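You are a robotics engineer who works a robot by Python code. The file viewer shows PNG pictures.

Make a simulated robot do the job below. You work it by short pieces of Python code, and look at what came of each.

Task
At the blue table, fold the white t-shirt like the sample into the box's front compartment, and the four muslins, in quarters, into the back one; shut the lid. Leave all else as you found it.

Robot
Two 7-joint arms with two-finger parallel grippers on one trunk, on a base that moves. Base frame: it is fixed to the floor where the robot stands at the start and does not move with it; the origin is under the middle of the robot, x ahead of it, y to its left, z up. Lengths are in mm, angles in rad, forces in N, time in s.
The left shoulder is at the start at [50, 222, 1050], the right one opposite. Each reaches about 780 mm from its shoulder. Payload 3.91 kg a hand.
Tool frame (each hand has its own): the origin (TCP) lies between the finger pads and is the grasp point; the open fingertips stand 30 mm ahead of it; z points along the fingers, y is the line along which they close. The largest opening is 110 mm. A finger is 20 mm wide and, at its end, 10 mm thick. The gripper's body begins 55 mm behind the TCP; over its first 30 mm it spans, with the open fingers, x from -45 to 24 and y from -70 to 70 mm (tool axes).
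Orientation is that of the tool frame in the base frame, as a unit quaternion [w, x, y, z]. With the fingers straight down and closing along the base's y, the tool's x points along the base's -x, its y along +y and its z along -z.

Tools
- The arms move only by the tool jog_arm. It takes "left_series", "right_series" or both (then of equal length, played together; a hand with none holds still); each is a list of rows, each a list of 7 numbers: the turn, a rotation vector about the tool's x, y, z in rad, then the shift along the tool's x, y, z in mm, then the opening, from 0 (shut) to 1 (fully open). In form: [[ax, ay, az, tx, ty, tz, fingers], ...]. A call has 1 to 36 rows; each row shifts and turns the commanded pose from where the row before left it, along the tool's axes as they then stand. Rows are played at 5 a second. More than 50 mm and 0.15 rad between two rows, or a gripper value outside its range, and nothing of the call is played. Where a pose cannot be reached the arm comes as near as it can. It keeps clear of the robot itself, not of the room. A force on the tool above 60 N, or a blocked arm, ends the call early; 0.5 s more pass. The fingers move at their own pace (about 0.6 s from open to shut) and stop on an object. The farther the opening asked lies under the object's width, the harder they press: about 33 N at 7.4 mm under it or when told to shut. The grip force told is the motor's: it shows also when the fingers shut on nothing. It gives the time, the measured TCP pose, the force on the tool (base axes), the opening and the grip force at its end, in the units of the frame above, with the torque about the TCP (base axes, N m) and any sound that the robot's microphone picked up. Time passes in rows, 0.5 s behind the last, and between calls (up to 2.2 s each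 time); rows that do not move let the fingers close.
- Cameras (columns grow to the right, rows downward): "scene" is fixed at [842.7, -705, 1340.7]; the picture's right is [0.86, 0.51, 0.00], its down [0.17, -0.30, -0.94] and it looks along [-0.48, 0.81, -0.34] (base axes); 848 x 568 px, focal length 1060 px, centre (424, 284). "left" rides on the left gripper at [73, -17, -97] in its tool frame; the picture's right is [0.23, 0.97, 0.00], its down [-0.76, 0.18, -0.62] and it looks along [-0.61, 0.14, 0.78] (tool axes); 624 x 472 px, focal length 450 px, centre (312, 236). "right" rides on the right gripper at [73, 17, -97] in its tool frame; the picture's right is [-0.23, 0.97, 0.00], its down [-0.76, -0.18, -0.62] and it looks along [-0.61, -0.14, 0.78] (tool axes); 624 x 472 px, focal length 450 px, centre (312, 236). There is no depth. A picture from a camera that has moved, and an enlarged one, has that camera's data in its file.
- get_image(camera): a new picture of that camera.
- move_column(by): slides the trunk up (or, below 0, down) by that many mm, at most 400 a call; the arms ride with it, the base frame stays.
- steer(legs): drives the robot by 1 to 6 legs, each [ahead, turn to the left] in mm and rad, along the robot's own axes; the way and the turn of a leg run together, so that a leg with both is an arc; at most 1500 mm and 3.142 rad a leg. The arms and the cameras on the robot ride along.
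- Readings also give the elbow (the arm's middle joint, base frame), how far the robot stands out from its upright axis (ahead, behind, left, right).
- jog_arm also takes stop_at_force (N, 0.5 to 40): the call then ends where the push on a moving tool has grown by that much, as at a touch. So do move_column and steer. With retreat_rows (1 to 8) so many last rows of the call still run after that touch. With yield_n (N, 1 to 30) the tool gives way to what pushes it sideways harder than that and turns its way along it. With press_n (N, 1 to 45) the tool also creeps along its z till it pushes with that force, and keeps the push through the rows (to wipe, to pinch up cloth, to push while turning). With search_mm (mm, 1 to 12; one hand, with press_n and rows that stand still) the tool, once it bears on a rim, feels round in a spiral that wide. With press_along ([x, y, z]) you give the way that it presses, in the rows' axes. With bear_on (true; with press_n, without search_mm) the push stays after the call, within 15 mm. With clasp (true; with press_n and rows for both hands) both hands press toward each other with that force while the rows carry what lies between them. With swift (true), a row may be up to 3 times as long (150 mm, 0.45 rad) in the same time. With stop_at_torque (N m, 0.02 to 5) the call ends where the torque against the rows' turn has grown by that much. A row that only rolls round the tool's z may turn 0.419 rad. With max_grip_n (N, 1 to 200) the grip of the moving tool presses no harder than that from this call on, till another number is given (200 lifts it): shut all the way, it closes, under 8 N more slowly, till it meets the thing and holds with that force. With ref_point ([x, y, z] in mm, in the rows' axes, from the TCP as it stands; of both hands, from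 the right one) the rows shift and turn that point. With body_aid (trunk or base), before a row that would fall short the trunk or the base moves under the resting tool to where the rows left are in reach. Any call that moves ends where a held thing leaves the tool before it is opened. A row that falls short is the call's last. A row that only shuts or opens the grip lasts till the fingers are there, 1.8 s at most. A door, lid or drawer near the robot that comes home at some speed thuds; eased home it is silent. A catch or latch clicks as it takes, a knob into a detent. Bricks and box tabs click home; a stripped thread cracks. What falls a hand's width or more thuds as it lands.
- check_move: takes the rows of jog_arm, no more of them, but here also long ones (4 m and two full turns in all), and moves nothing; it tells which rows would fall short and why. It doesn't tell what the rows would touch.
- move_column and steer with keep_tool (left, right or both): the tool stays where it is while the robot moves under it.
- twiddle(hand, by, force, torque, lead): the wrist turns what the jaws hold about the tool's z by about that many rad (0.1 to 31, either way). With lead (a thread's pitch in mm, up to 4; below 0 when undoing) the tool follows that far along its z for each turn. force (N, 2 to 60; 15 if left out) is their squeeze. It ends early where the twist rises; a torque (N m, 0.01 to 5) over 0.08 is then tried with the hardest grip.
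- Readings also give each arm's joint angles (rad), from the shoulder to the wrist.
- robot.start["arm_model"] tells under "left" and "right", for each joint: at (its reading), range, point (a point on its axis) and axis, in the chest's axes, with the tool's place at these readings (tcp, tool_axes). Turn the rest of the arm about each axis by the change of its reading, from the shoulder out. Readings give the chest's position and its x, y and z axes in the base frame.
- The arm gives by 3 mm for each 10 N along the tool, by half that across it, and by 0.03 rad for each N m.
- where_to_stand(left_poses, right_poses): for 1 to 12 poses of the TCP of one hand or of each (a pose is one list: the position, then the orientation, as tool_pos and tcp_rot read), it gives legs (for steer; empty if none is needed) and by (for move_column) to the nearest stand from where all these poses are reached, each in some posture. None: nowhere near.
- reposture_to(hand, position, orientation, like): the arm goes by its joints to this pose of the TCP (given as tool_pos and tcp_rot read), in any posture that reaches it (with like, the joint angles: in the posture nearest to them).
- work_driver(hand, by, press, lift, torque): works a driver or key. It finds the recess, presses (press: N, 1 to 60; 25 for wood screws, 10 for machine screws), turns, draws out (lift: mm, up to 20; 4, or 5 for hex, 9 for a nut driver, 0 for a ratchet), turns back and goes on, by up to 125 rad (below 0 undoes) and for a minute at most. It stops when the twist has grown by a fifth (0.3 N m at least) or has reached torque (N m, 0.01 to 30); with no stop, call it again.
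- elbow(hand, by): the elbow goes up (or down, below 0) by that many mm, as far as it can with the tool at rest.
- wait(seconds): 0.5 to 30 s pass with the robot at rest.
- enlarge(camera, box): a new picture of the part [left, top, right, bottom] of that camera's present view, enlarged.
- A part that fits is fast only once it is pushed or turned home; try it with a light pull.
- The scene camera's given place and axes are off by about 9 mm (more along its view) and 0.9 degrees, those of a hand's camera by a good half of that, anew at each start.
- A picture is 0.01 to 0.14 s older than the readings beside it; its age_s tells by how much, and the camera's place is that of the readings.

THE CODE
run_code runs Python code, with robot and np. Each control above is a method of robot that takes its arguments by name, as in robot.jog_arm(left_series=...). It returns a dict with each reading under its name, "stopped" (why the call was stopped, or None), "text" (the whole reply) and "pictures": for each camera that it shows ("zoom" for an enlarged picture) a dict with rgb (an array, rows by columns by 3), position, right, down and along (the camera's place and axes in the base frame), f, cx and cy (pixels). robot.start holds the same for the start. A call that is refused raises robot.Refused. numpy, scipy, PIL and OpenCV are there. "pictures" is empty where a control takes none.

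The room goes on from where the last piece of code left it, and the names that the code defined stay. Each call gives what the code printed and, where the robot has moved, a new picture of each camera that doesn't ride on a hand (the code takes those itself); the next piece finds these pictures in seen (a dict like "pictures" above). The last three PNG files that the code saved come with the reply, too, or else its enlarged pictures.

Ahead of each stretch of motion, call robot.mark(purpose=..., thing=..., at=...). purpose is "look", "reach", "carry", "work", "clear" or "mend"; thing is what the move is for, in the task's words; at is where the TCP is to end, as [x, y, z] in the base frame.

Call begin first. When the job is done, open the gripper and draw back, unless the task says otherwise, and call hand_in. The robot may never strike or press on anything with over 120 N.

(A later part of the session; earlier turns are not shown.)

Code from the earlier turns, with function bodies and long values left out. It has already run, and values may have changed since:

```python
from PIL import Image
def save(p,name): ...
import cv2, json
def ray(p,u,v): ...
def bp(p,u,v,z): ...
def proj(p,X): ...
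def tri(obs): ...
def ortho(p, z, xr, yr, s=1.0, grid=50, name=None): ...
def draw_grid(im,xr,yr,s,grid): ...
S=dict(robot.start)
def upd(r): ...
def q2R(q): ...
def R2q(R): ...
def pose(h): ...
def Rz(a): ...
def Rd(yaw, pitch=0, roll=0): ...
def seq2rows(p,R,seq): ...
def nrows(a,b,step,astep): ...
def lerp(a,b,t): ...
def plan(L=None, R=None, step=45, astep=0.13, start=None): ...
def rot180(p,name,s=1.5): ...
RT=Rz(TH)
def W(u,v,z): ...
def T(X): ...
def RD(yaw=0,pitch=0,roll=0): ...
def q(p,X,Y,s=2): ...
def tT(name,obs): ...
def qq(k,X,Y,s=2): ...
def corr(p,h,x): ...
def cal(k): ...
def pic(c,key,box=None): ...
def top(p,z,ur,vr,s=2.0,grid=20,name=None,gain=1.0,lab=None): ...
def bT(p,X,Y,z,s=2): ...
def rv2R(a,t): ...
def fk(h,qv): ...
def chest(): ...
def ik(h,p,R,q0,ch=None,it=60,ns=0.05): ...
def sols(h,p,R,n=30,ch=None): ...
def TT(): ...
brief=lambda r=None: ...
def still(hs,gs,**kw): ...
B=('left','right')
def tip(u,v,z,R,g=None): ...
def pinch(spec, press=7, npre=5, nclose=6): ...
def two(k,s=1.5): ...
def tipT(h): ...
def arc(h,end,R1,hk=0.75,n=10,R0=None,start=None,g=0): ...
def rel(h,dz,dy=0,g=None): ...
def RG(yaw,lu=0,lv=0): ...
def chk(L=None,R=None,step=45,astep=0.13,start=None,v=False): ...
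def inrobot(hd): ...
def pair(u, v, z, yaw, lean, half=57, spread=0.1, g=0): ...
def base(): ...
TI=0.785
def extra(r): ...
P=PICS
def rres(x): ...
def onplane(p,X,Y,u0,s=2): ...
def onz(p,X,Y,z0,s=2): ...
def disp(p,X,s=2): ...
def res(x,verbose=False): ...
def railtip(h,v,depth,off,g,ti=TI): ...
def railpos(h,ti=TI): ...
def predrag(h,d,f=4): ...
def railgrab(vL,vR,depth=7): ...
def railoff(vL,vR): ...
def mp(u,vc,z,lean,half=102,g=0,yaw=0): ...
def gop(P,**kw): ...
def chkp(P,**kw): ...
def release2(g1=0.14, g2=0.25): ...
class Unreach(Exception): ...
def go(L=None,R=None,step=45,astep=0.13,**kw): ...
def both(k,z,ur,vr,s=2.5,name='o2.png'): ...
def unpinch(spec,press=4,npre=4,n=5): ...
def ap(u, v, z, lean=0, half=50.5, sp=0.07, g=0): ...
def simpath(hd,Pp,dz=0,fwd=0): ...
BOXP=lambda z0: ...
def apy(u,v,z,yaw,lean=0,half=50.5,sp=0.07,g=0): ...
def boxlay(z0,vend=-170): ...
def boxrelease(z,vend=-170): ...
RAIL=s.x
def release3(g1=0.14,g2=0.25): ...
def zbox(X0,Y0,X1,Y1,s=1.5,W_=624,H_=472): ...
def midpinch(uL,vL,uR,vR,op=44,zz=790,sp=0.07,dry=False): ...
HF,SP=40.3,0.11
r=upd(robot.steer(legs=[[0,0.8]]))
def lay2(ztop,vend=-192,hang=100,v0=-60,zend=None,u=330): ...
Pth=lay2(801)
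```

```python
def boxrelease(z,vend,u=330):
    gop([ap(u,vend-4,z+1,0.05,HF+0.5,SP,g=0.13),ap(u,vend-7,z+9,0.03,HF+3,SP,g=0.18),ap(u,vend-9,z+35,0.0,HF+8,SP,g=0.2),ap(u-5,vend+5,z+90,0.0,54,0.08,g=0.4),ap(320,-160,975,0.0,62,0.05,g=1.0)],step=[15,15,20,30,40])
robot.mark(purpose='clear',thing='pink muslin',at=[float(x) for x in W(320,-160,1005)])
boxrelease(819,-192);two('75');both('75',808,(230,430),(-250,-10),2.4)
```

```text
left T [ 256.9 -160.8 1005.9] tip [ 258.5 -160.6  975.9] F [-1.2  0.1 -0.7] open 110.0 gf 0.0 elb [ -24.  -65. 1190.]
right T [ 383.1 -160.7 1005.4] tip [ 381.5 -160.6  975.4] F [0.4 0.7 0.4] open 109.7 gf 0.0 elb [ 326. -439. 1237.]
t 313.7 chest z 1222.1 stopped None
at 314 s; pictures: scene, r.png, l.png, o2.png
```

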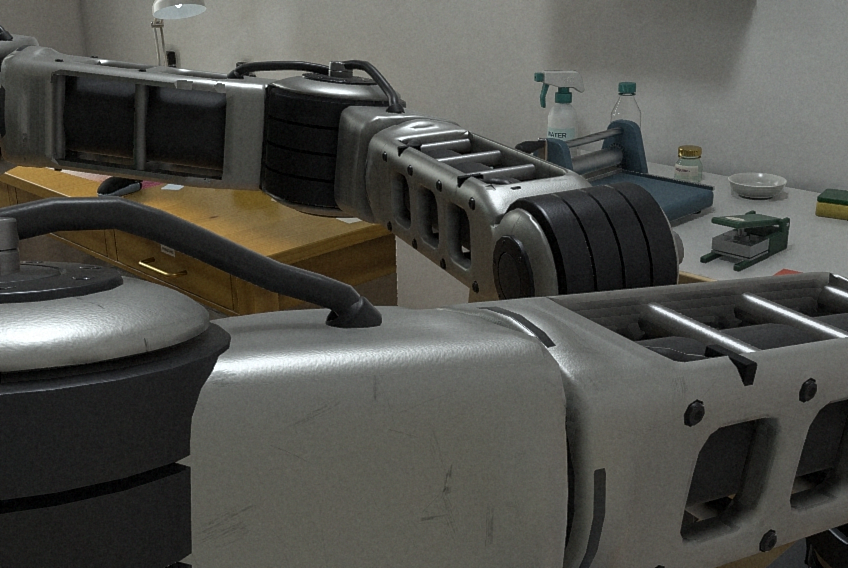

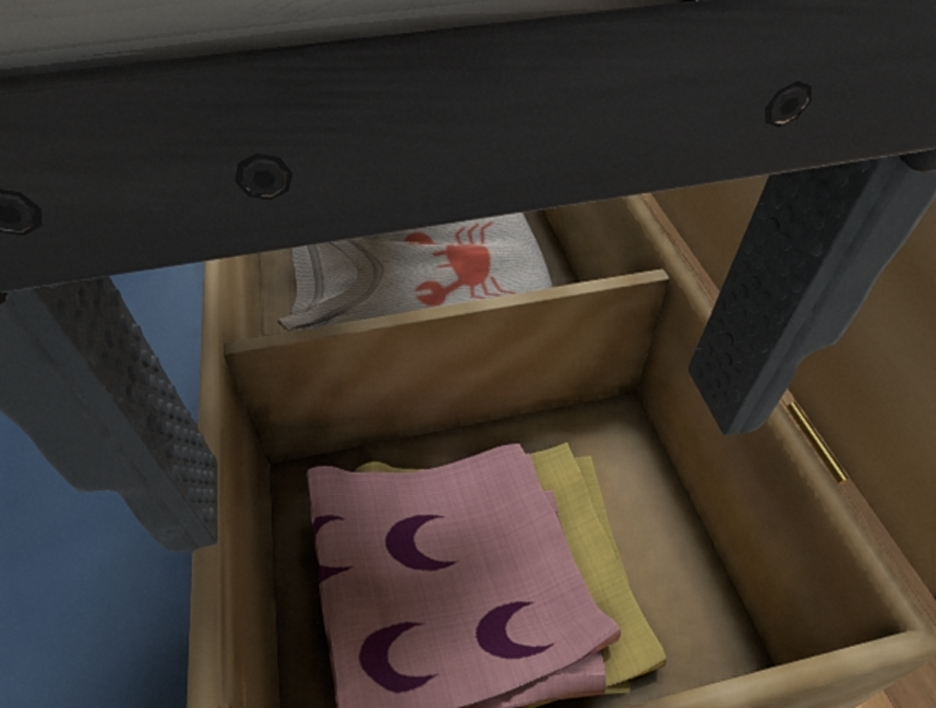

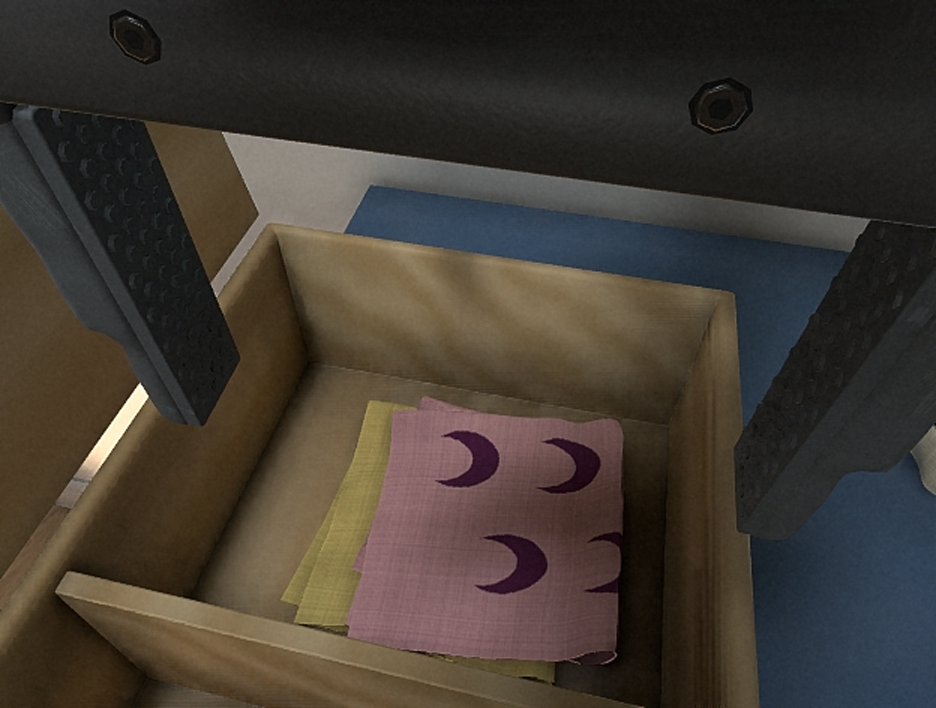

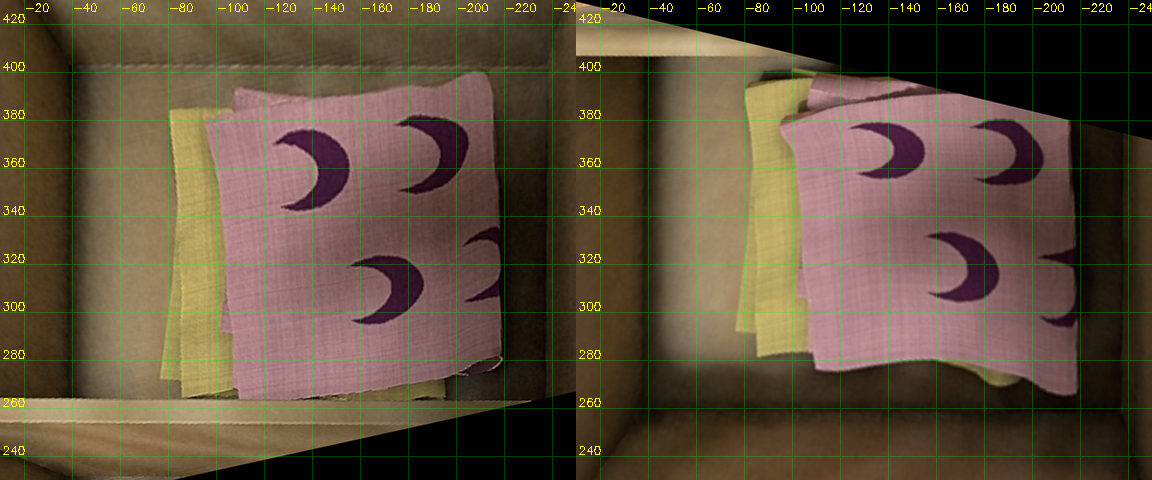

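```python
for nm,(a,b) in {'moon1 tip':((440,437),(548,648)),'moon1 tip2':((436,481),(530,603)),'moon3 tip':((485,536),(455,563)),'moon3 tip2':((475,587),(443,516)),'moon2 tip':((540,439),(436,678)),'moon2 tip2':((537,486),(420,624))}.items():
    tT(nm,[q(P['l75'],*a,1.5),q(P['r75'],*b,1.5)])
def rotw(wp,ang):
    b=S['robot x, y, heading'];c=np.array([b[0],b[1],0.]);Q=Rz(ang)
    return (c+Q@(wp[0]-c),Q@wp[1],wp[2])
dh=0.786+0.3
so=[rotw(w,dh) for w in mp(330,-675,1262,TI,103,g=34/110)]
print([T(w[0]+30*w[1][:,2]).round(0) for w in so])
mid=[tip(215,-120,1110,RG(-0.25,0.15,0.2),0.5),tip(350,-170,1110,RG(np.pi-0.25,0.1,0.2),0.5)]
chkp([mid,so],v=True)
```

```text
moon1 tip [ 375. -124.  799.] [(-2.4, -0.7), (-2.9, 0.9)]
moon1 tip2 [ 352. -126.  793.] [(-0.9, -0.3), (-1.0, 0.3)]
moon3 tip [ 326. -156.  796.] [(-0.2, -0.0), (-0.2, 0.0)]
moon3 tip2 [ 301. -156.  796.] [(-0.2, -0.0), (-0.2, 0.0)]
moon2 tip [ 378. -174.  809.] [(-1.1, -0.2), (-1.4, 0.4)]
moon2 tip2 [ 354. -177.  804.] [(-1.0, -0.2), (-1.1, 0.3)]
[array([ 200.,  -82., 1262.]), array([ 382., -178., 1262.])]
chk 9 every row is in reach
at 314 s; pictures: scene
```

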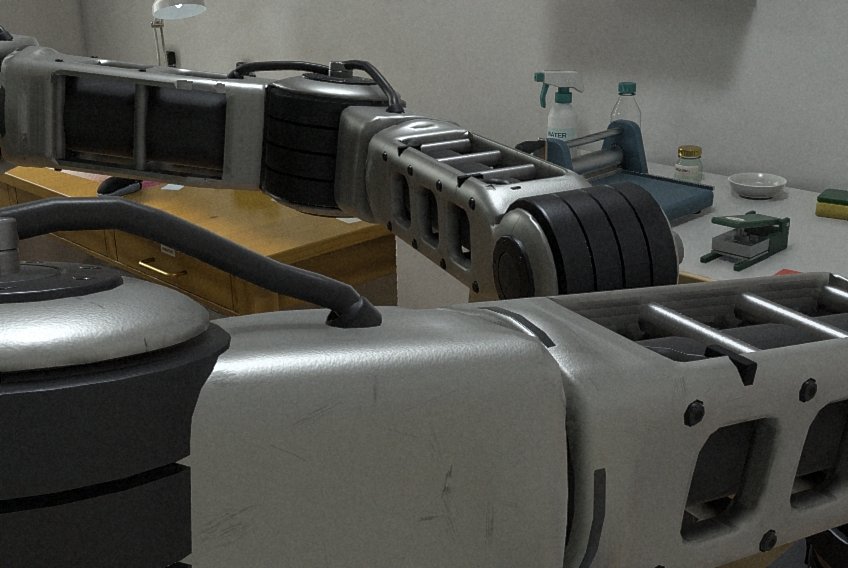

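```python
robot.mark(purpose='reach',thing='green muslin',at=[float(x) for x in W(477,-675,1236)])
gop([mid,so],quiet=True)
r=upd(robot.steer(legs=[[0,-dh]]));extra(r);TT();base()
two('76')
```

```text
left T [ 308.6 -581.3 1282.3] tip [ 329.7 -581.8 1261. ] F [-1.7 -1.9 -1.8] open 34.1 gf 0.1 elb [ 222. -296. 1382.]
right T [ 302.8 -786.7 1282.4] tip [ 324.  -787.1 1261.2] F [1.5 1.4 1.8] open 33.7 gf 0.1 elb [ -67. -924. 1326.]
t 319.4 chest z 1221.8 stopped None
base [-140. -434.] -0.314 chest [-140. -435. 1222.] [-464.0, 19.0]
at 319 s; pictures: scene, r.png, l.png
```

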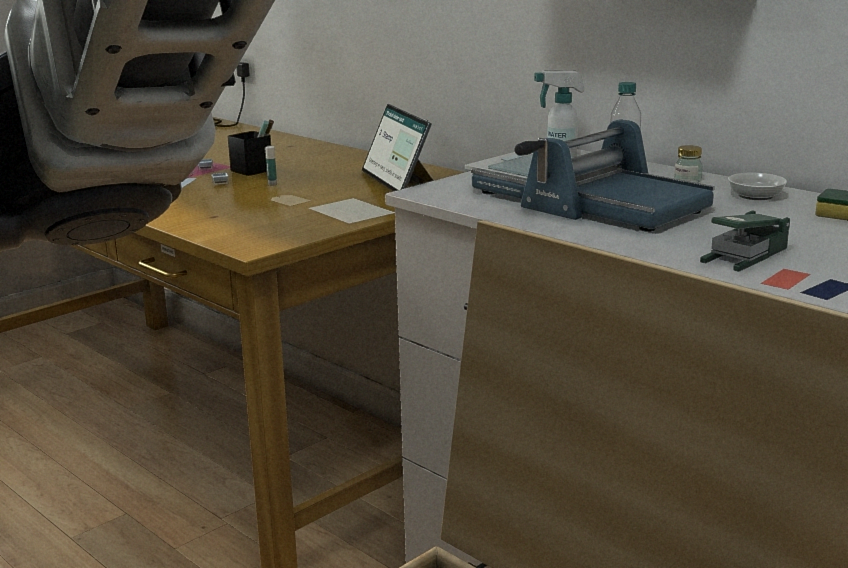

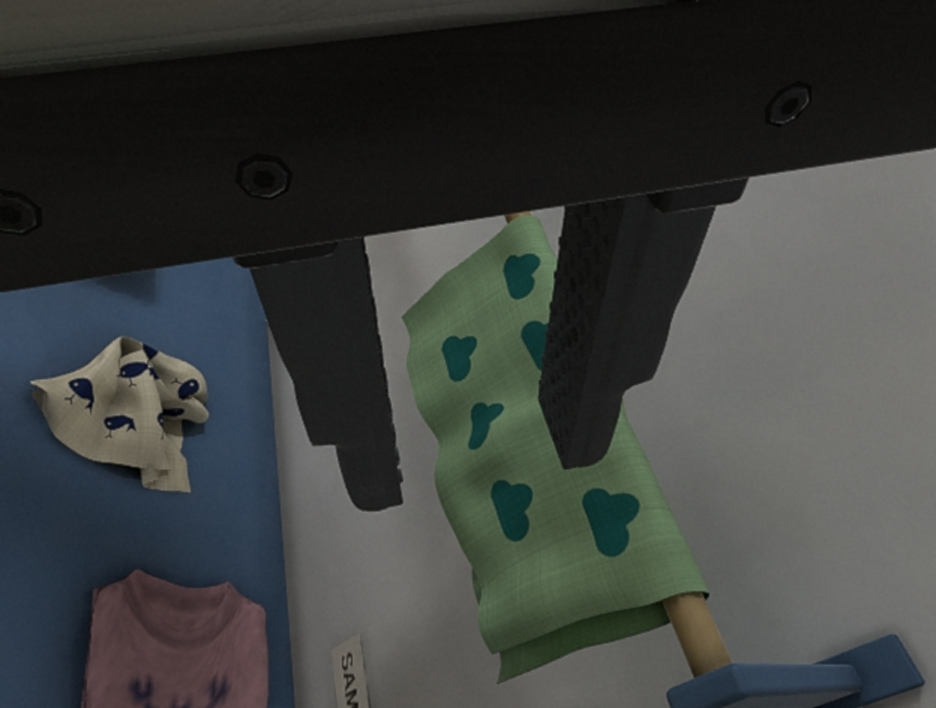

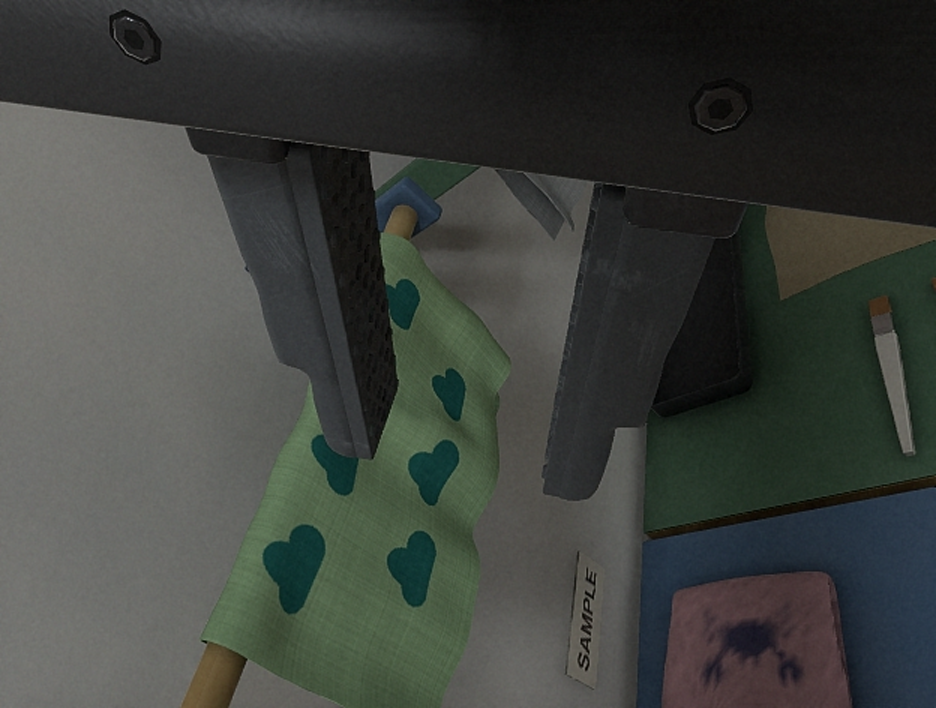

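```python
l,r_=P['l76'],P['r76']
print(RAIL)
print('left edge at rail',onplane(l,222,645,488,1.5).round(1),onplane(r_,516,220,488,1.5).round(1))
print('right edge at rail',onplane(r_,688,594,486,1.5).round(1),onplane(l,398,236,486,1.5).round(1))
print('rail near bracket',onplane(r_,712,668,486,1.5).round(1),onplane(l,404,210,486,1.5).round(1))
print('bracket',[onplane(r_,*xy,u,1.5).round(0) for xy,u in (((668,692),475),((735,665),475),((857,670),520))])
tT('cloud a',[q(l,292,612,1.5),q(r_,517,298,1.5)])
tT('cloud b',[q(l,404,329,1.5),q(r_,610,488,1.5)])
print('front corners',onplane(r_,403,318,480,1.5).round(0),onplane(r_,490,653,480,1.5).round(0),onplane(l,511,363,480,1.5).round(0))
tT('front right corner',[q(l,511,363,1.5),q(r_,490,653,1.5)])
print('back right corner',[onplane(r_,498,683,u,1.5).round(0) for u in (490,500,510)])
# rail overlay
for key,nm in (('l76','l.png'),('r76','r.png')):
    p=P[key];im=np.ascontiguousarray(cv2.resize(np.asarray(p['rgb']).astype(np.uint8)[::-1,::-1],None,fx=1.5,fy=1.5,interpolation=cv2.INTER_CUBIC))
    for v in range(-850,-480,10):
        X=W(RAIL[0]+RAIL[3]*(v+400),v,RAIL[1]);a,b=proj(p,X[None])[0];cv2.circle(im,(int((624-a)*1.5),int((472-b)*1.5)),3 if v%50==0 else 1,(255,0,0),-1)
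    Image.fromarray(im).save(nm)
```

```text
[ 492.59 1220.16    7.48    0.01    0.  ]
left edge at rail [ 488.  -562.9 1224.2] [ 488.  -556.5 1218.9]
right edge at rail [ 486.  -794.1 1224.6] [ 486.  -799.5 1220.6]
rail near bracket [ 486.  -821.4 1221.5] [ 486.  -821.4 1223.4]
bracket [array([ 475., -825., 1206.]), array([ 475., -825., 1235.]), array([ 520., -835., 1260.])]
cloud a [ 507. -590. 1191.] [(-0.7, -0.2), (-0.5, 0.2)]
cloud b [ 483. -738. 1205.] [(6.9, 2.9), (8.5, -2.6)]
front corners [ 480. -563. 1119.] [ 480. -781. 1122.] [ 480. -773. 1119.]
front right corner [ 487. -779. 1115.] [(1.3, 0.3), (1.7, -0.4)]
back right corner [array([ 490., -792., 1114.]), array([ 500., -790., 1106.]), array([ 510., -787., 1098.])]
at 319 s; pictures: l.png, r.png
```

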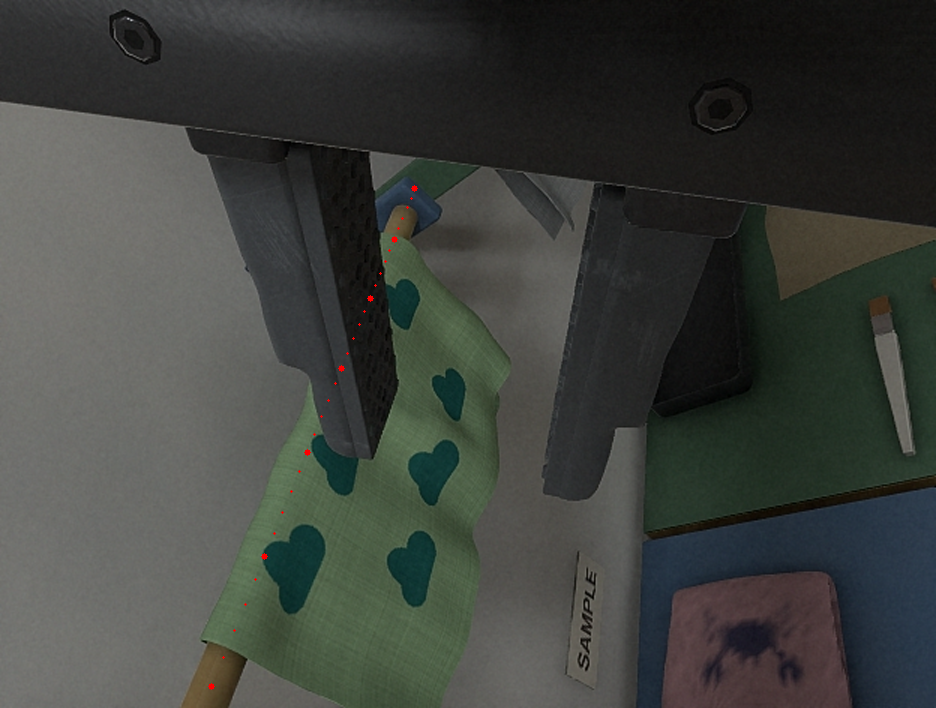

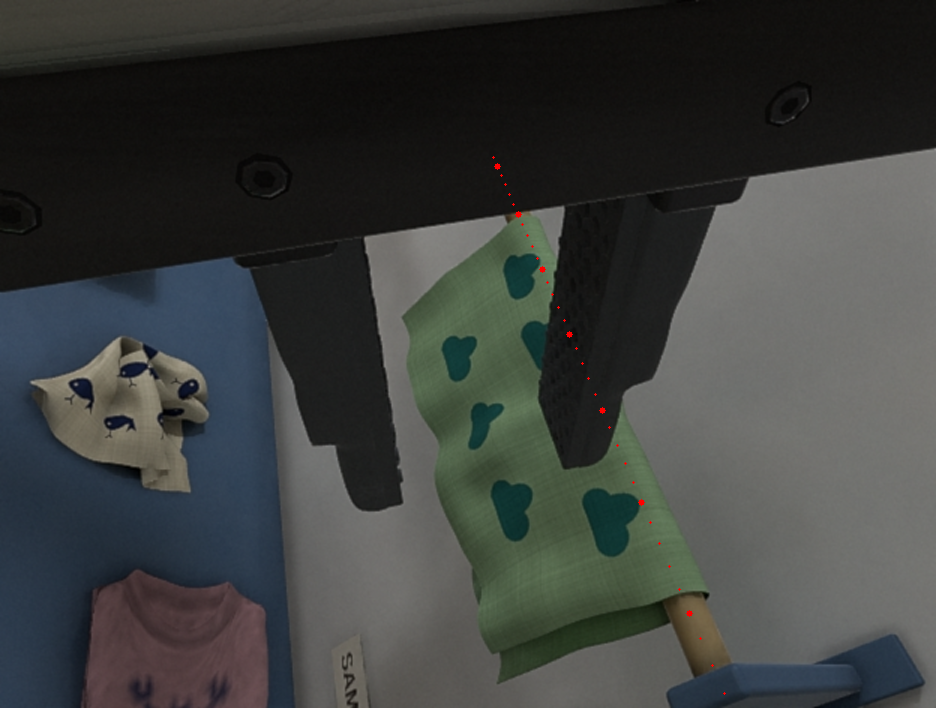

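```python
vL,vR=-574.5,-780
g=34/110
go([railtip('left',vL,-45,0.3,g),railtip('left',vL,8,0.3,g)],[railtip('right',vR,-45,0.3,g),railtip('right',vR,8,0.3,g)],step=[40,15])
print([railpos(h) for h in B]);two('77')
```

```text
left T [ 476.9 -574.8 1235.3] tip [ 498.1 -574.7 1214.1] F [-2.2 -0.5  0.8] open 34.1 gf 0.2 elb [ 248. -306. 1327.]
right T [ 474.8 -779.8 1236.2] tip [ 496.  -779.8 1215. ] F [1.3 0.1 2. ] open 33.7 gf 0.0 elb [  65. -835. 1308.]
t 321.4 chest z 1221.7 stopped None
[(9.0, 0.4), (7.7, 0.3)]
at 322 s; pictures: scene, r.png, l.png
```

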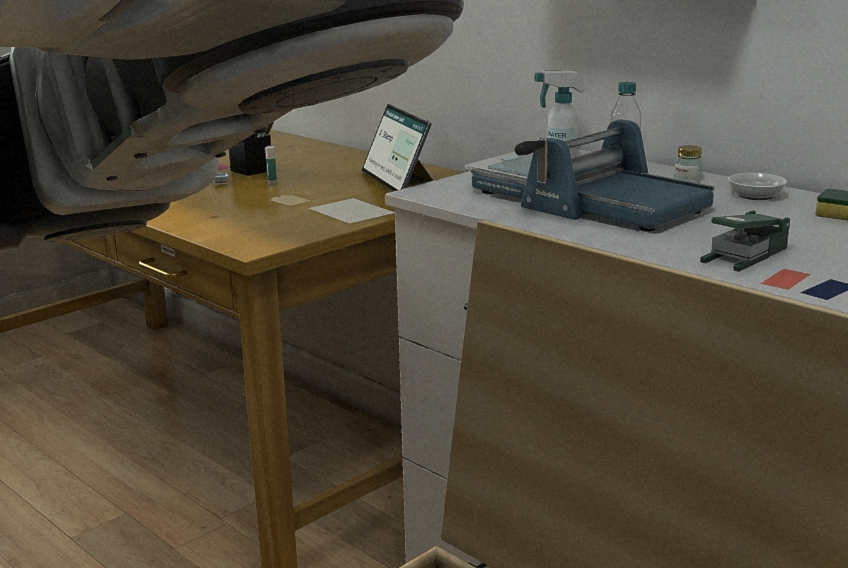

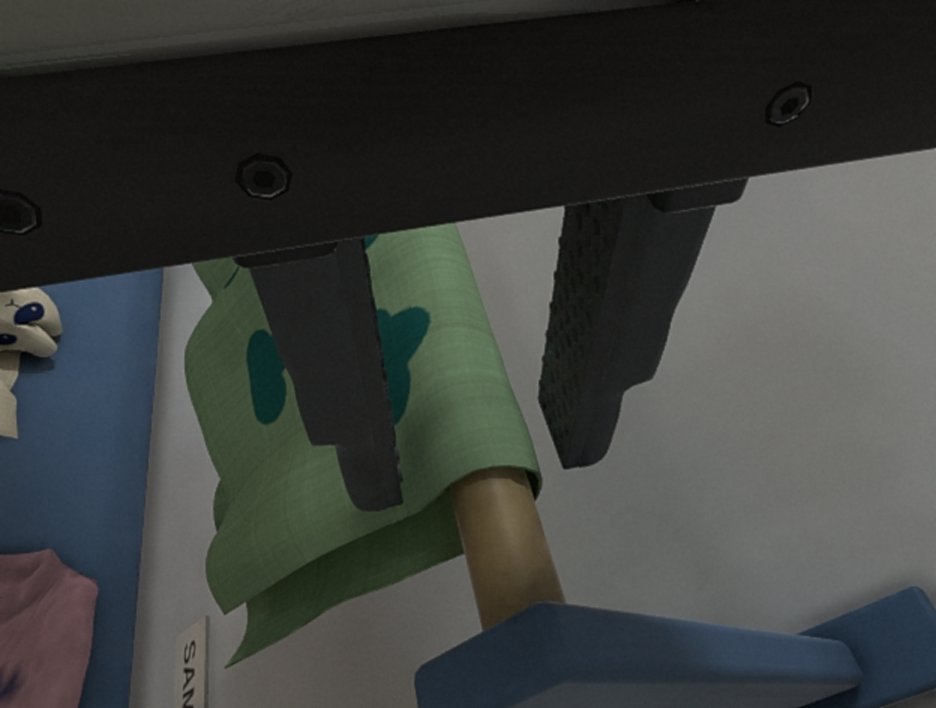

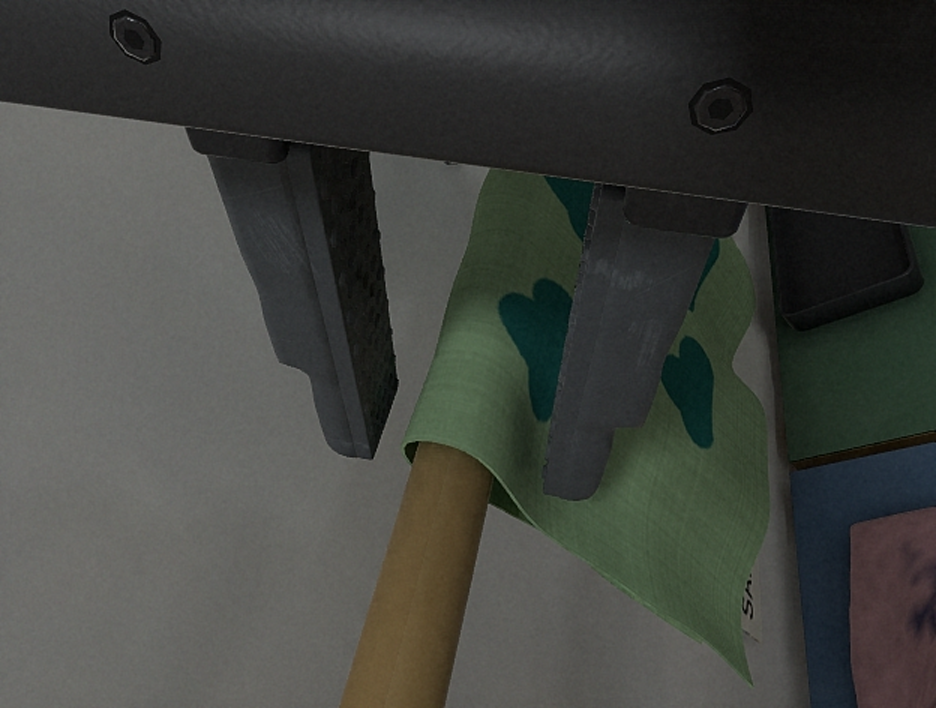

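```python
railgrab(vL,vR,7)
robot.mark(purpose='carry',thing='green muslin',at=[float(x) for x in W(270,-480,820)])
railoff(vL,vR);two('78')
```

```text
left T [ 474.7 -574.2 1237.6] tip [ 495.9 -574.4 1216.4] F [-1.2  0.4 -2.1] open 18.2 gf 6.6 elb [ 248. -303. 1328.]
right T [ 474.4 -780.2 1236.8] tip [ 495.5 -780.3 1215.5] F [0.1 1.6 1.8] open 18.3 gf 6.6 elb [  64. -836. 1308.]
t 324.2 chest z 1221.7 stopped None
[(5.8, 0.4), (7.0, 0.4)]
  > stopped in row 9 (right hand): the held thing left the tool; the commanded pose is now the measured one
!! left off by [ 2.65 -0.23 -1.91]
!! right off by [ 2.28 -1.34 -2.81]
left T [ 461.9 -574.1 1251. ] tip [ 483.1 -574.  1229.8] F [-1.2 -0.6 -2.7] open 2.1 gf 12.3 elb [ 244. -302. 1340.]
right T [ 460.6 -780.7 1250.1] tip [ 481.9 -780.8 1229. ] F [1.7 1.3 1.3] open 0.0 gf 0.2 elb [  53. -847. 1314.]
t 326.5 chest z 1221.0 stopped stopped in row 9 (right hand): the held thing left the tool; the commanded pose is now the measured one
at 328 s; pictures: scene, r.png, l.png
```

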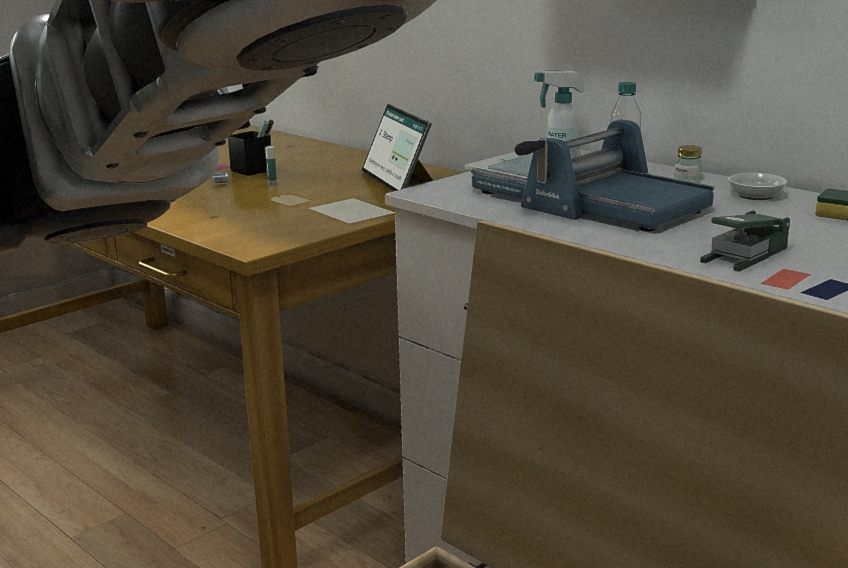

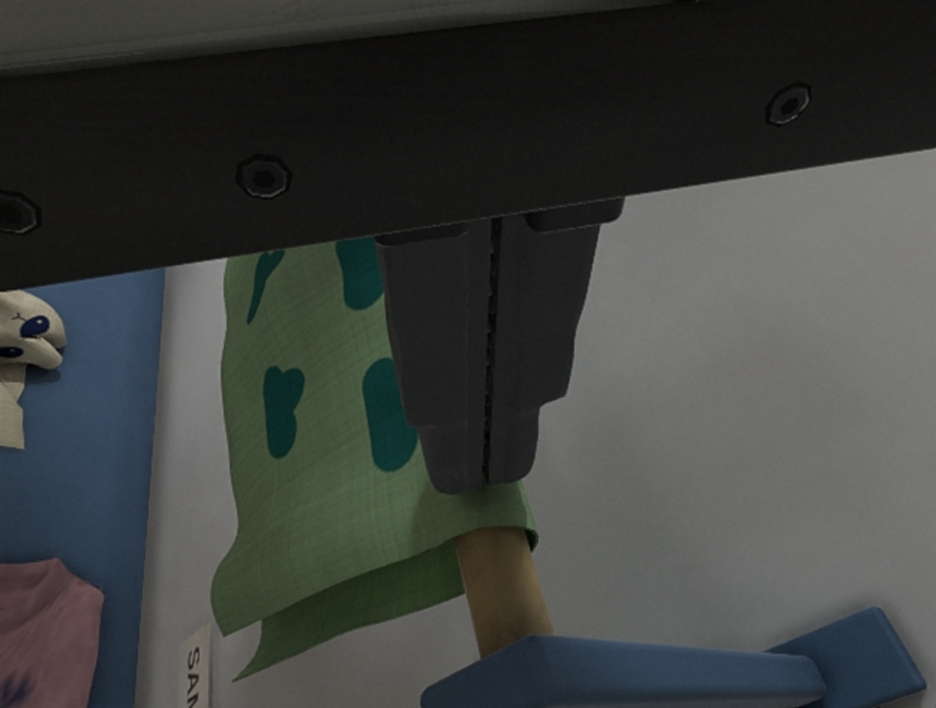

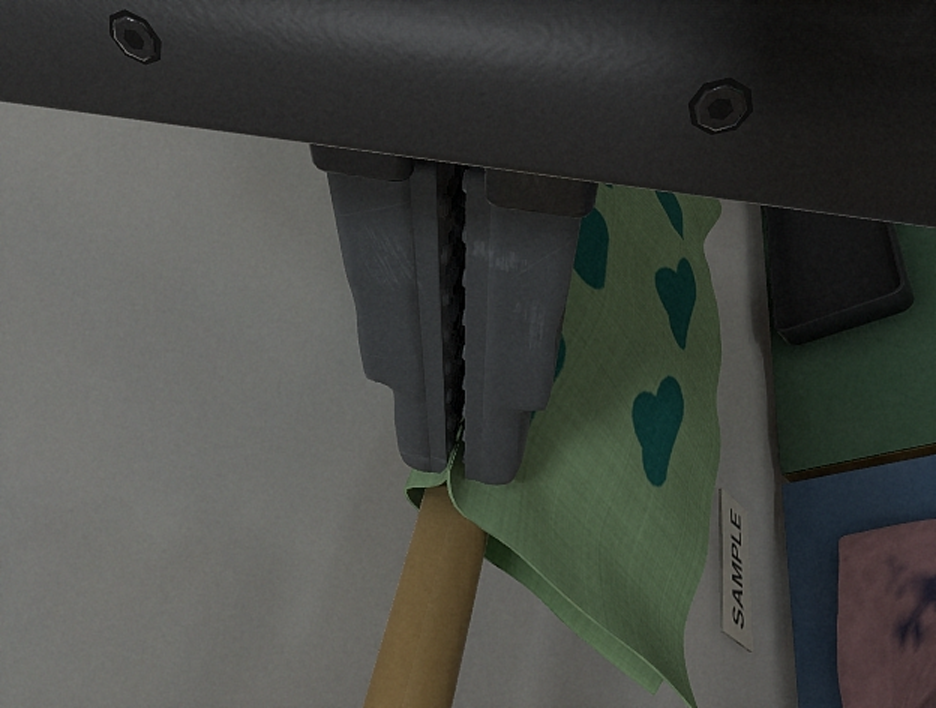

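```python
print('front',onplane(P['r77'],225,612,485,1.5).round(0),onplane(P['r78'],225,635,485,1.5).round(0))
print('back',onplane(P['r77'],228,667,497,1.5).round(0),onplane(P['r78'],235,680,497,1.5).round(0))
print('edge',onplane(P['r77'],490,467,485,1.5).round(1),onplane(P['r78'],490,527,485,1.5).round(1))
robot.mark(purpose='mend',thing='green muslin',at=[float(x) for x in W(477,-779,1234)])
vR=-779
go(None,[railtip('right',vR,-14,0.3,g),railtip('right',vR,-13,0.3,g),railtip('right',vR,12,0.3,g)],step=[5,5,13],quiet=True)
go(None,[railtip('right',vR,12,0.3,26/110),railtip('right',vR,12,0.3,0),railtip('right',vR,12,0.3,0),railtip('right',vR,12,0.3,0)],max_grip_n=5)
print([railpos(h) for h in B]);two('79')
```

```text
front [ 485. -783. 1128.] [ 485. -781. 1119.]
back [ 497. -791. 1108.] [ 497. -789. 1104.]
edge [ 485.  -793.4 1225.5] [ 485.  -797.5 1225.2]
left T [ 461.6 -574.1 1251. ] tip [ 482.8 -574.1 1229.8] F [-2.9 -0.2 -2.3] open 2.1 gf 12.7 elb [ 244. -302. 1340.]
right T [ 477.1 -778.9 1233.8] tip [ 498.3 -778.9 1212.5] F [1.8 1.9 3.8] open 18.5 gf 7.3 elb [  67. -834. 1304.]
t 331.7 chest z 1221.1 stopped None
[(-13.0, 0.6), (11.0, 0.2)]
at 332 s; pictures: scene, r.png, l.png
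```

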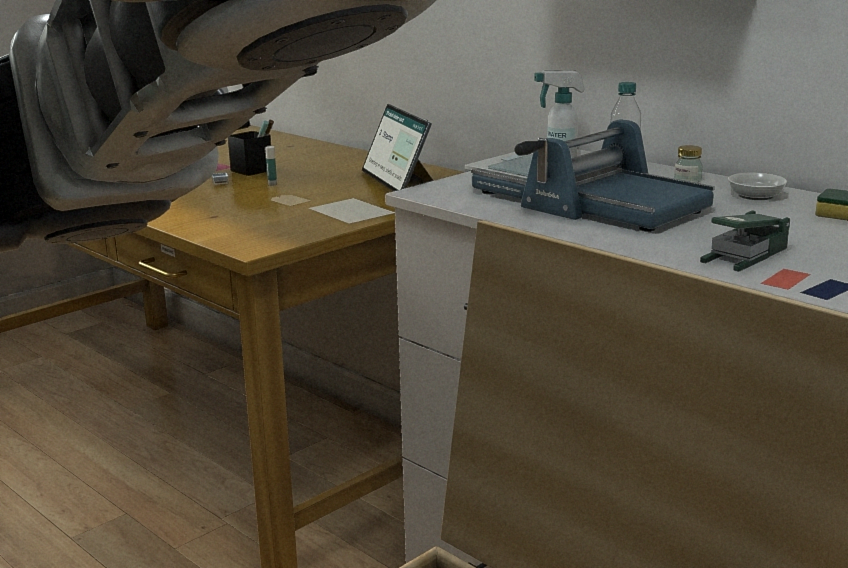

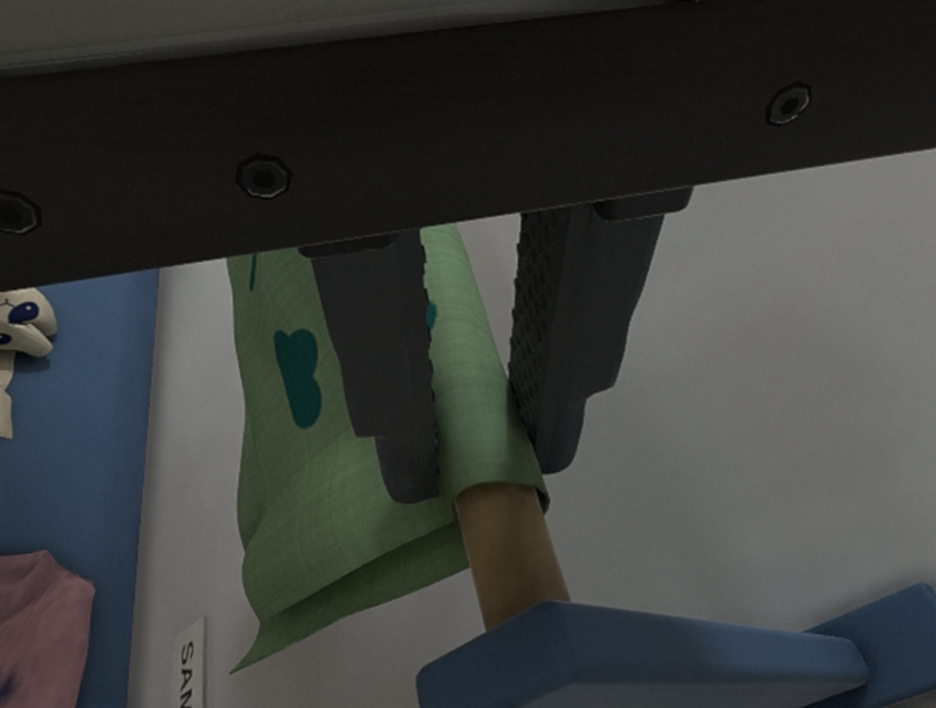

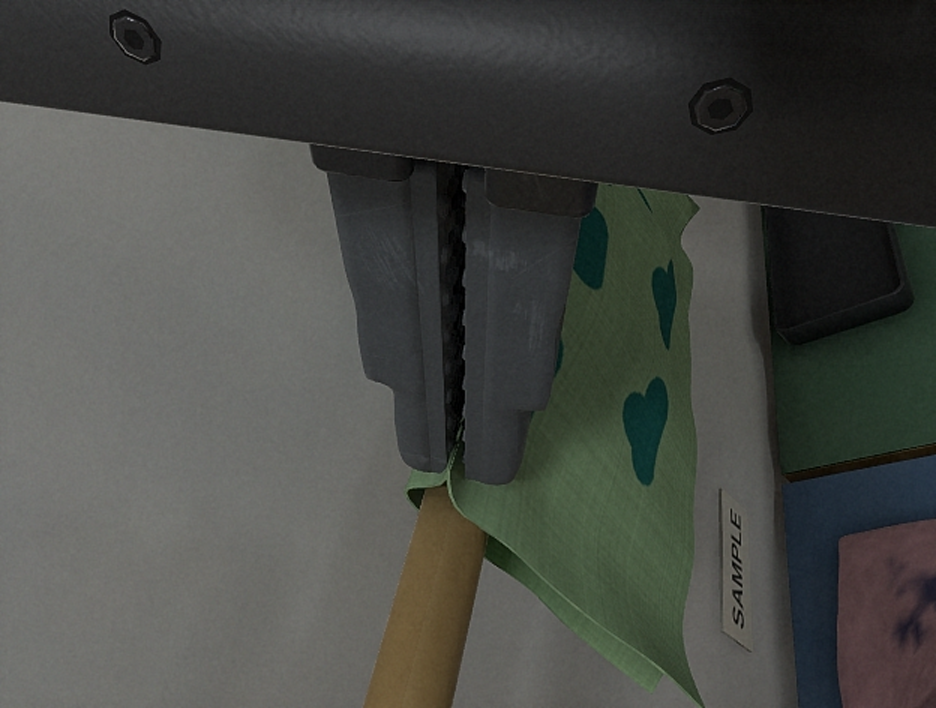

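```python
go(None,[railtip('right',vR,2,0.3,0),railtip('right',vR,-14,0.3,0)],step=[2.3,1.3]);print([railpos(h) for h in B]);two('80')
```

```text
left T [ 461.8 -574.1 1250.9] tip [ 483.  -574.  1229.7] F [-2.2 -1.4 -3.4] open 2.1 gf 12.8 elb [ 244. -302. 1340.]
right T [ 460. -779. 1251.] tip [ 481.1 -779.  1229.7] F [2.1 1.4 2.3] open 2.3 gf 3.8 elb [  55. -845. 1313.]
t 335.6 chest z 1221.0 stopped None
[(-12.8, 0.7), (-13.2, 0.2)]
at 336 s; pictures: scene, r.png, l.png
```

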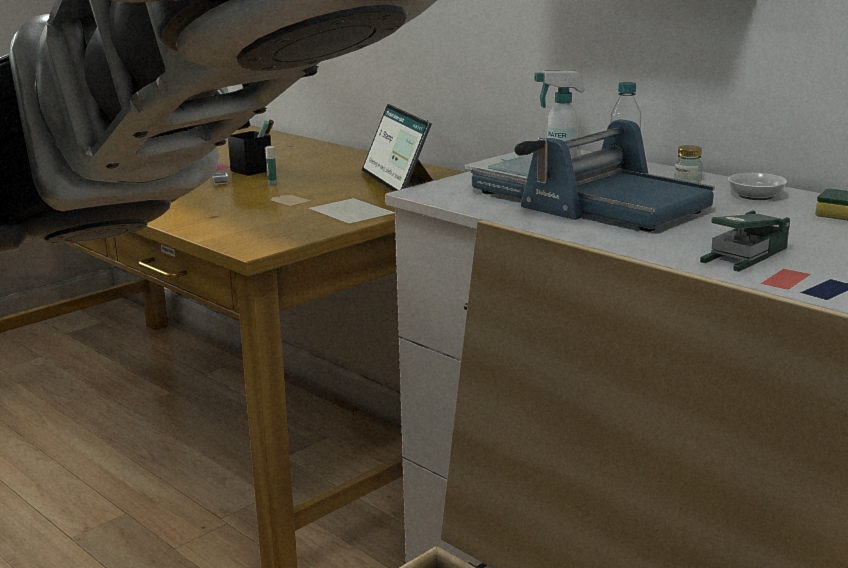

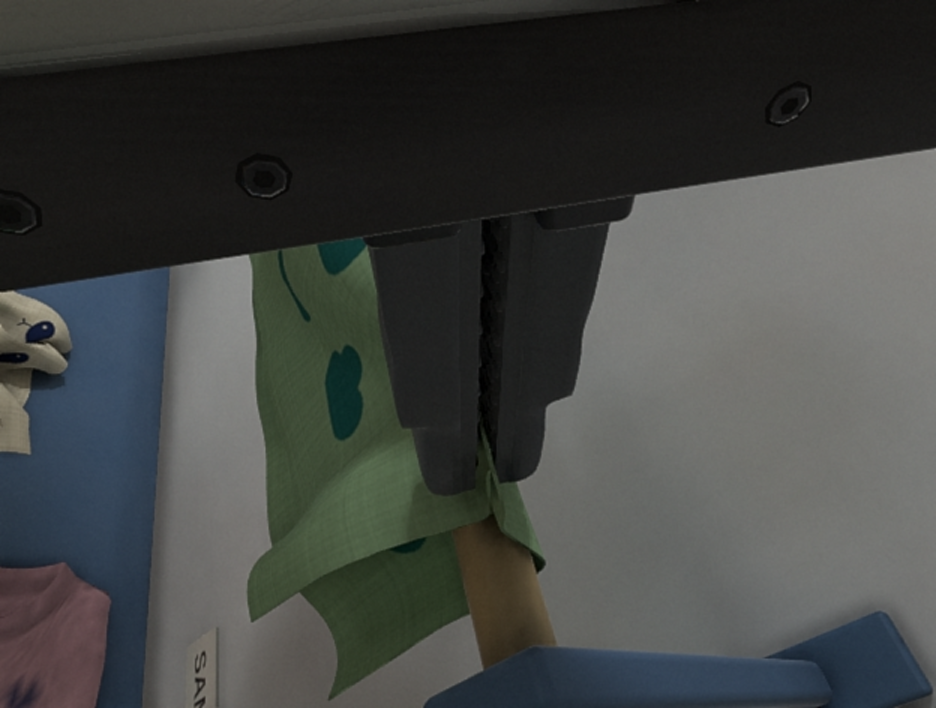

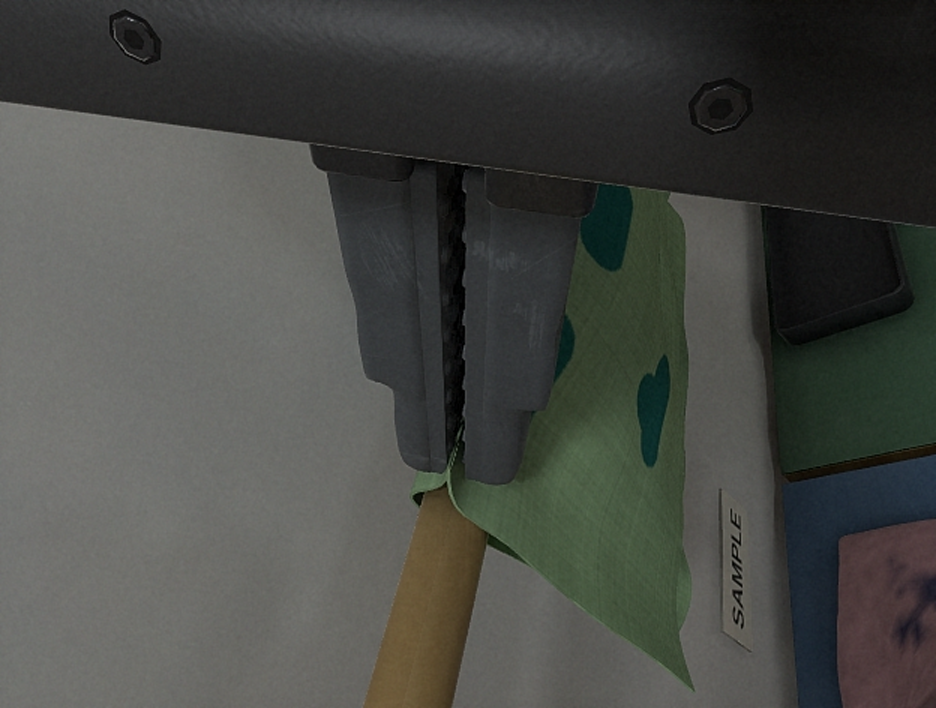

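```python
robot.mark(purpose='carry',thing='green muslin',at=[float(x) for x in W(270,-480,820)])
H2=103
Pth=[mp(468,-676.5,1251,TI,H2),mp(440,-676.5,1295,TI,H2),mp(385,-672,1315,0.75,H2),mp(325,-650,1270,0.65,H2,yaw=-0.1),[rotw(w,-0.314) for w in mp(235,-480,1130,0.4,H2)]]
if chkp(Pth,step=[10,25,30,40,45],v=True):
    gop(Pth,step=[10,25,30,40,45],max_grip_n=200,quiet=True)
    r=upd(robot.steer(legs=[[0,0.314]]));extra(r);TT();base()
    two('81')
```

```text
chk 16 every row is in reach
left T [ 222.5 -376.  1158.1] tip [ 234.1 -375.8 1130.4] F [-1.1  1.1 -0.5] open 2.1 gf 13.0 elb [ 166.  -89. 1314.]
right T [ 223.6 -582.9 1157.1] tip [ 235.4 -582.8 1129.5] F [-0.6 -0.1  2.3] open 2.3 gf 3.6 elb [  91. -866. 1334.]
t 342.1 chest z 1220.9 stopped None
base [-137. -436.] 0.001 chest [-140. -435. 1221.] [-463.0, 20.0]
at 343 s; pictures: scene, r.png, l.png
```

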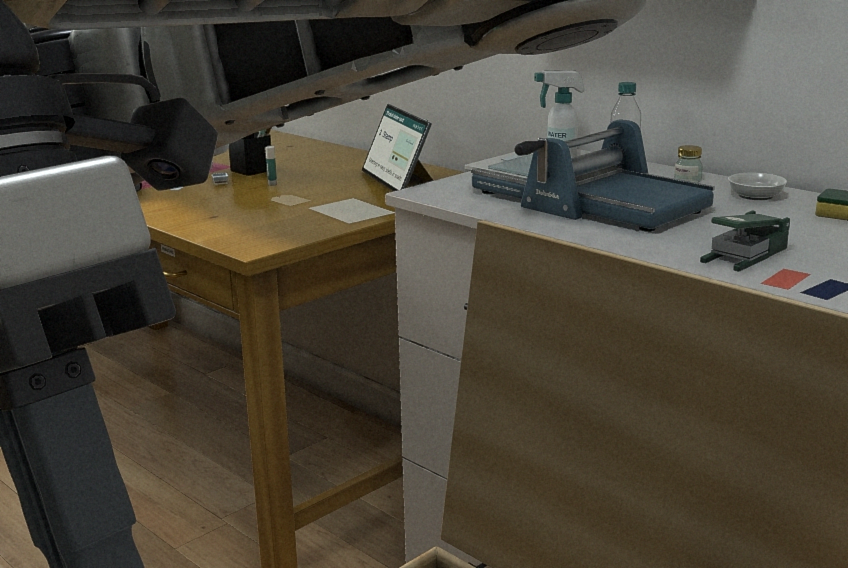

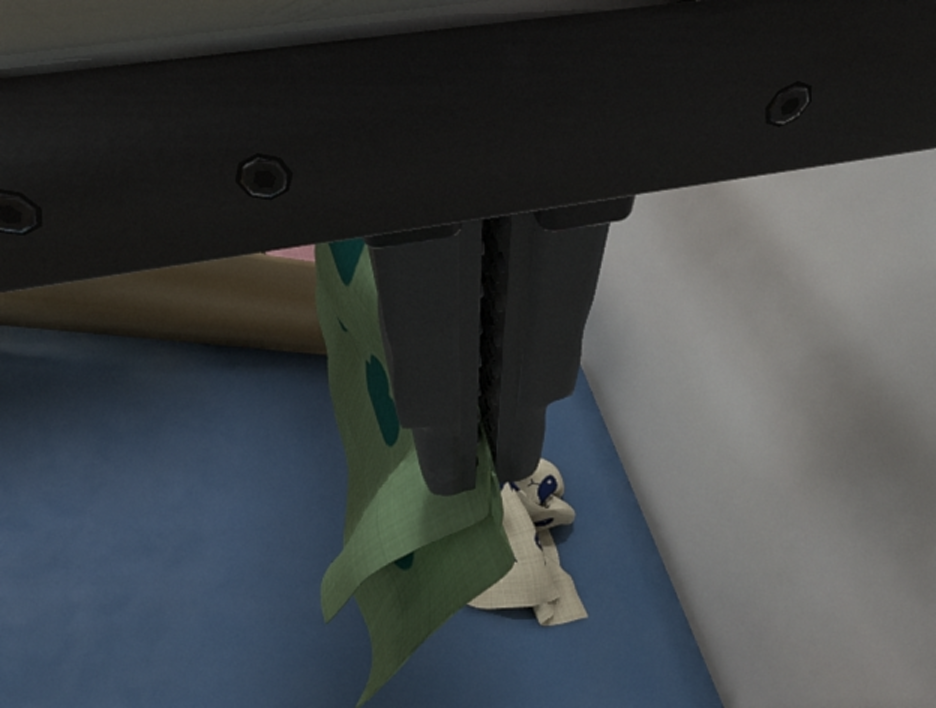

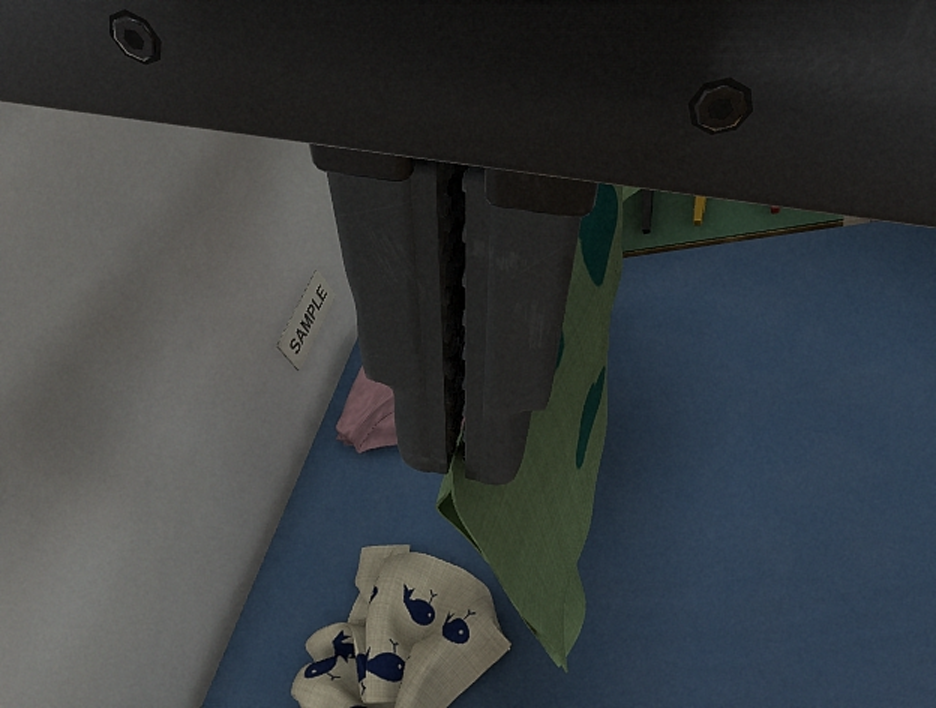

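```python
def onv(p,X,Y,v0,s=1.5):
    _,a,b=q(p,X,Y,s);o=T(p['position']);d=ray(p,a,b)@RT;return o+d*(v0-o[1])/d[1]
for xy in ((327,622),(358,710)): print(xy,[onv(P['r81'],*xy,v).round(0) for v in (-585,-592,-600,-608)])
for xy in ((566,671),(560,665)): print(xy,[onv(P['l81'],*xy,v).round(0) for v in (-372,-364,-356)])
for xy in ((327,630),(382,664)): print('pink',xy,[onv(P['r64'],*xy,v).round(0) for v in (-565,-572,-580,-588)])
for xy in ((252,620),(330,698)): print('80',xy,[onv(P['r80'],*xy,v).round(0) for v in (-782,-790,-798)])
```

```text
(327, 622) [array([ 225., -585., 1036.]), array([ 220., -592., 1056.]), array([ 213., -600., 1078.]), array([ 207., -608., 1101.])]
(358, 710) [array([ 267., -585.,  924.]), array([ 257., -592.,  954.]), array([ 247., -600.,  989.]), array([ 236., -608., 1024.])]
(566, 671) [array([ 254., -372.,  984.]), array([ 244., -364., 1012.]), array([ 235., -356., 1041.])]
(560, 665) [array([ 254., -372.,  990.]), array([ 245., -364., 1018.]), array([ 236., -356., 1046.])]
pink (327, 630) [array([ 270., -565., 1059.]), array([ 263., -572., 1079.]), array([ 256., -580., 1102.]), array([ 248., -588., 1125.])]
pink (382, 664) [array([ 304., -565., 1018.]), array([ 294., -572., 1042.]), array([ 282., -580., 1069.]), array([ 271., -588., 1096.])]
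80 (252, 620) [array([ 480., -782., 1139.]), array([ 469., -790., 1158.]), array([ 457., -798., 1177.])]
80 (330, 698) [array([ 558., -782., 1069.]), array([ 537., -790., 1095.]), array([ 517., -798., 1122.])]
at 343 s; pictures: none, as the robot has not moved
```

```python
Pth=[mp(160,-480,1000,0.2,H2),mp(140,-480,940,0.1,H2),mp(149,-480,905,0.05,H2),mp(172,-480,873,0,H2),mp(220,-480,828,-0.15,H2),mp(262,-480,798,-0.3,H2),mp(275,-480,789,-0.35,H2)]
gop(Pth,step=[45,35,18,17,20,20,12]);two('82')
```

```text
left T [ 284.7 -377.   817.8] tip [ 274.5 -376.9  789.6] F [-0.7  1.5  0.1] open 2.1 gf 12.9 elb [ 186. -170. 1113.]
right T [ 284.8 -583.3  817.8] tip [ 274.6 -583.2  789.6] F [ 0.8 -0.2  2.9] open 2.5 gf 4.5 elb [ 179. -761. 1147.]
t 347.4 chest z 1220.7 stopped None
at 347 s; pictures: scene, r.png, l.png
```

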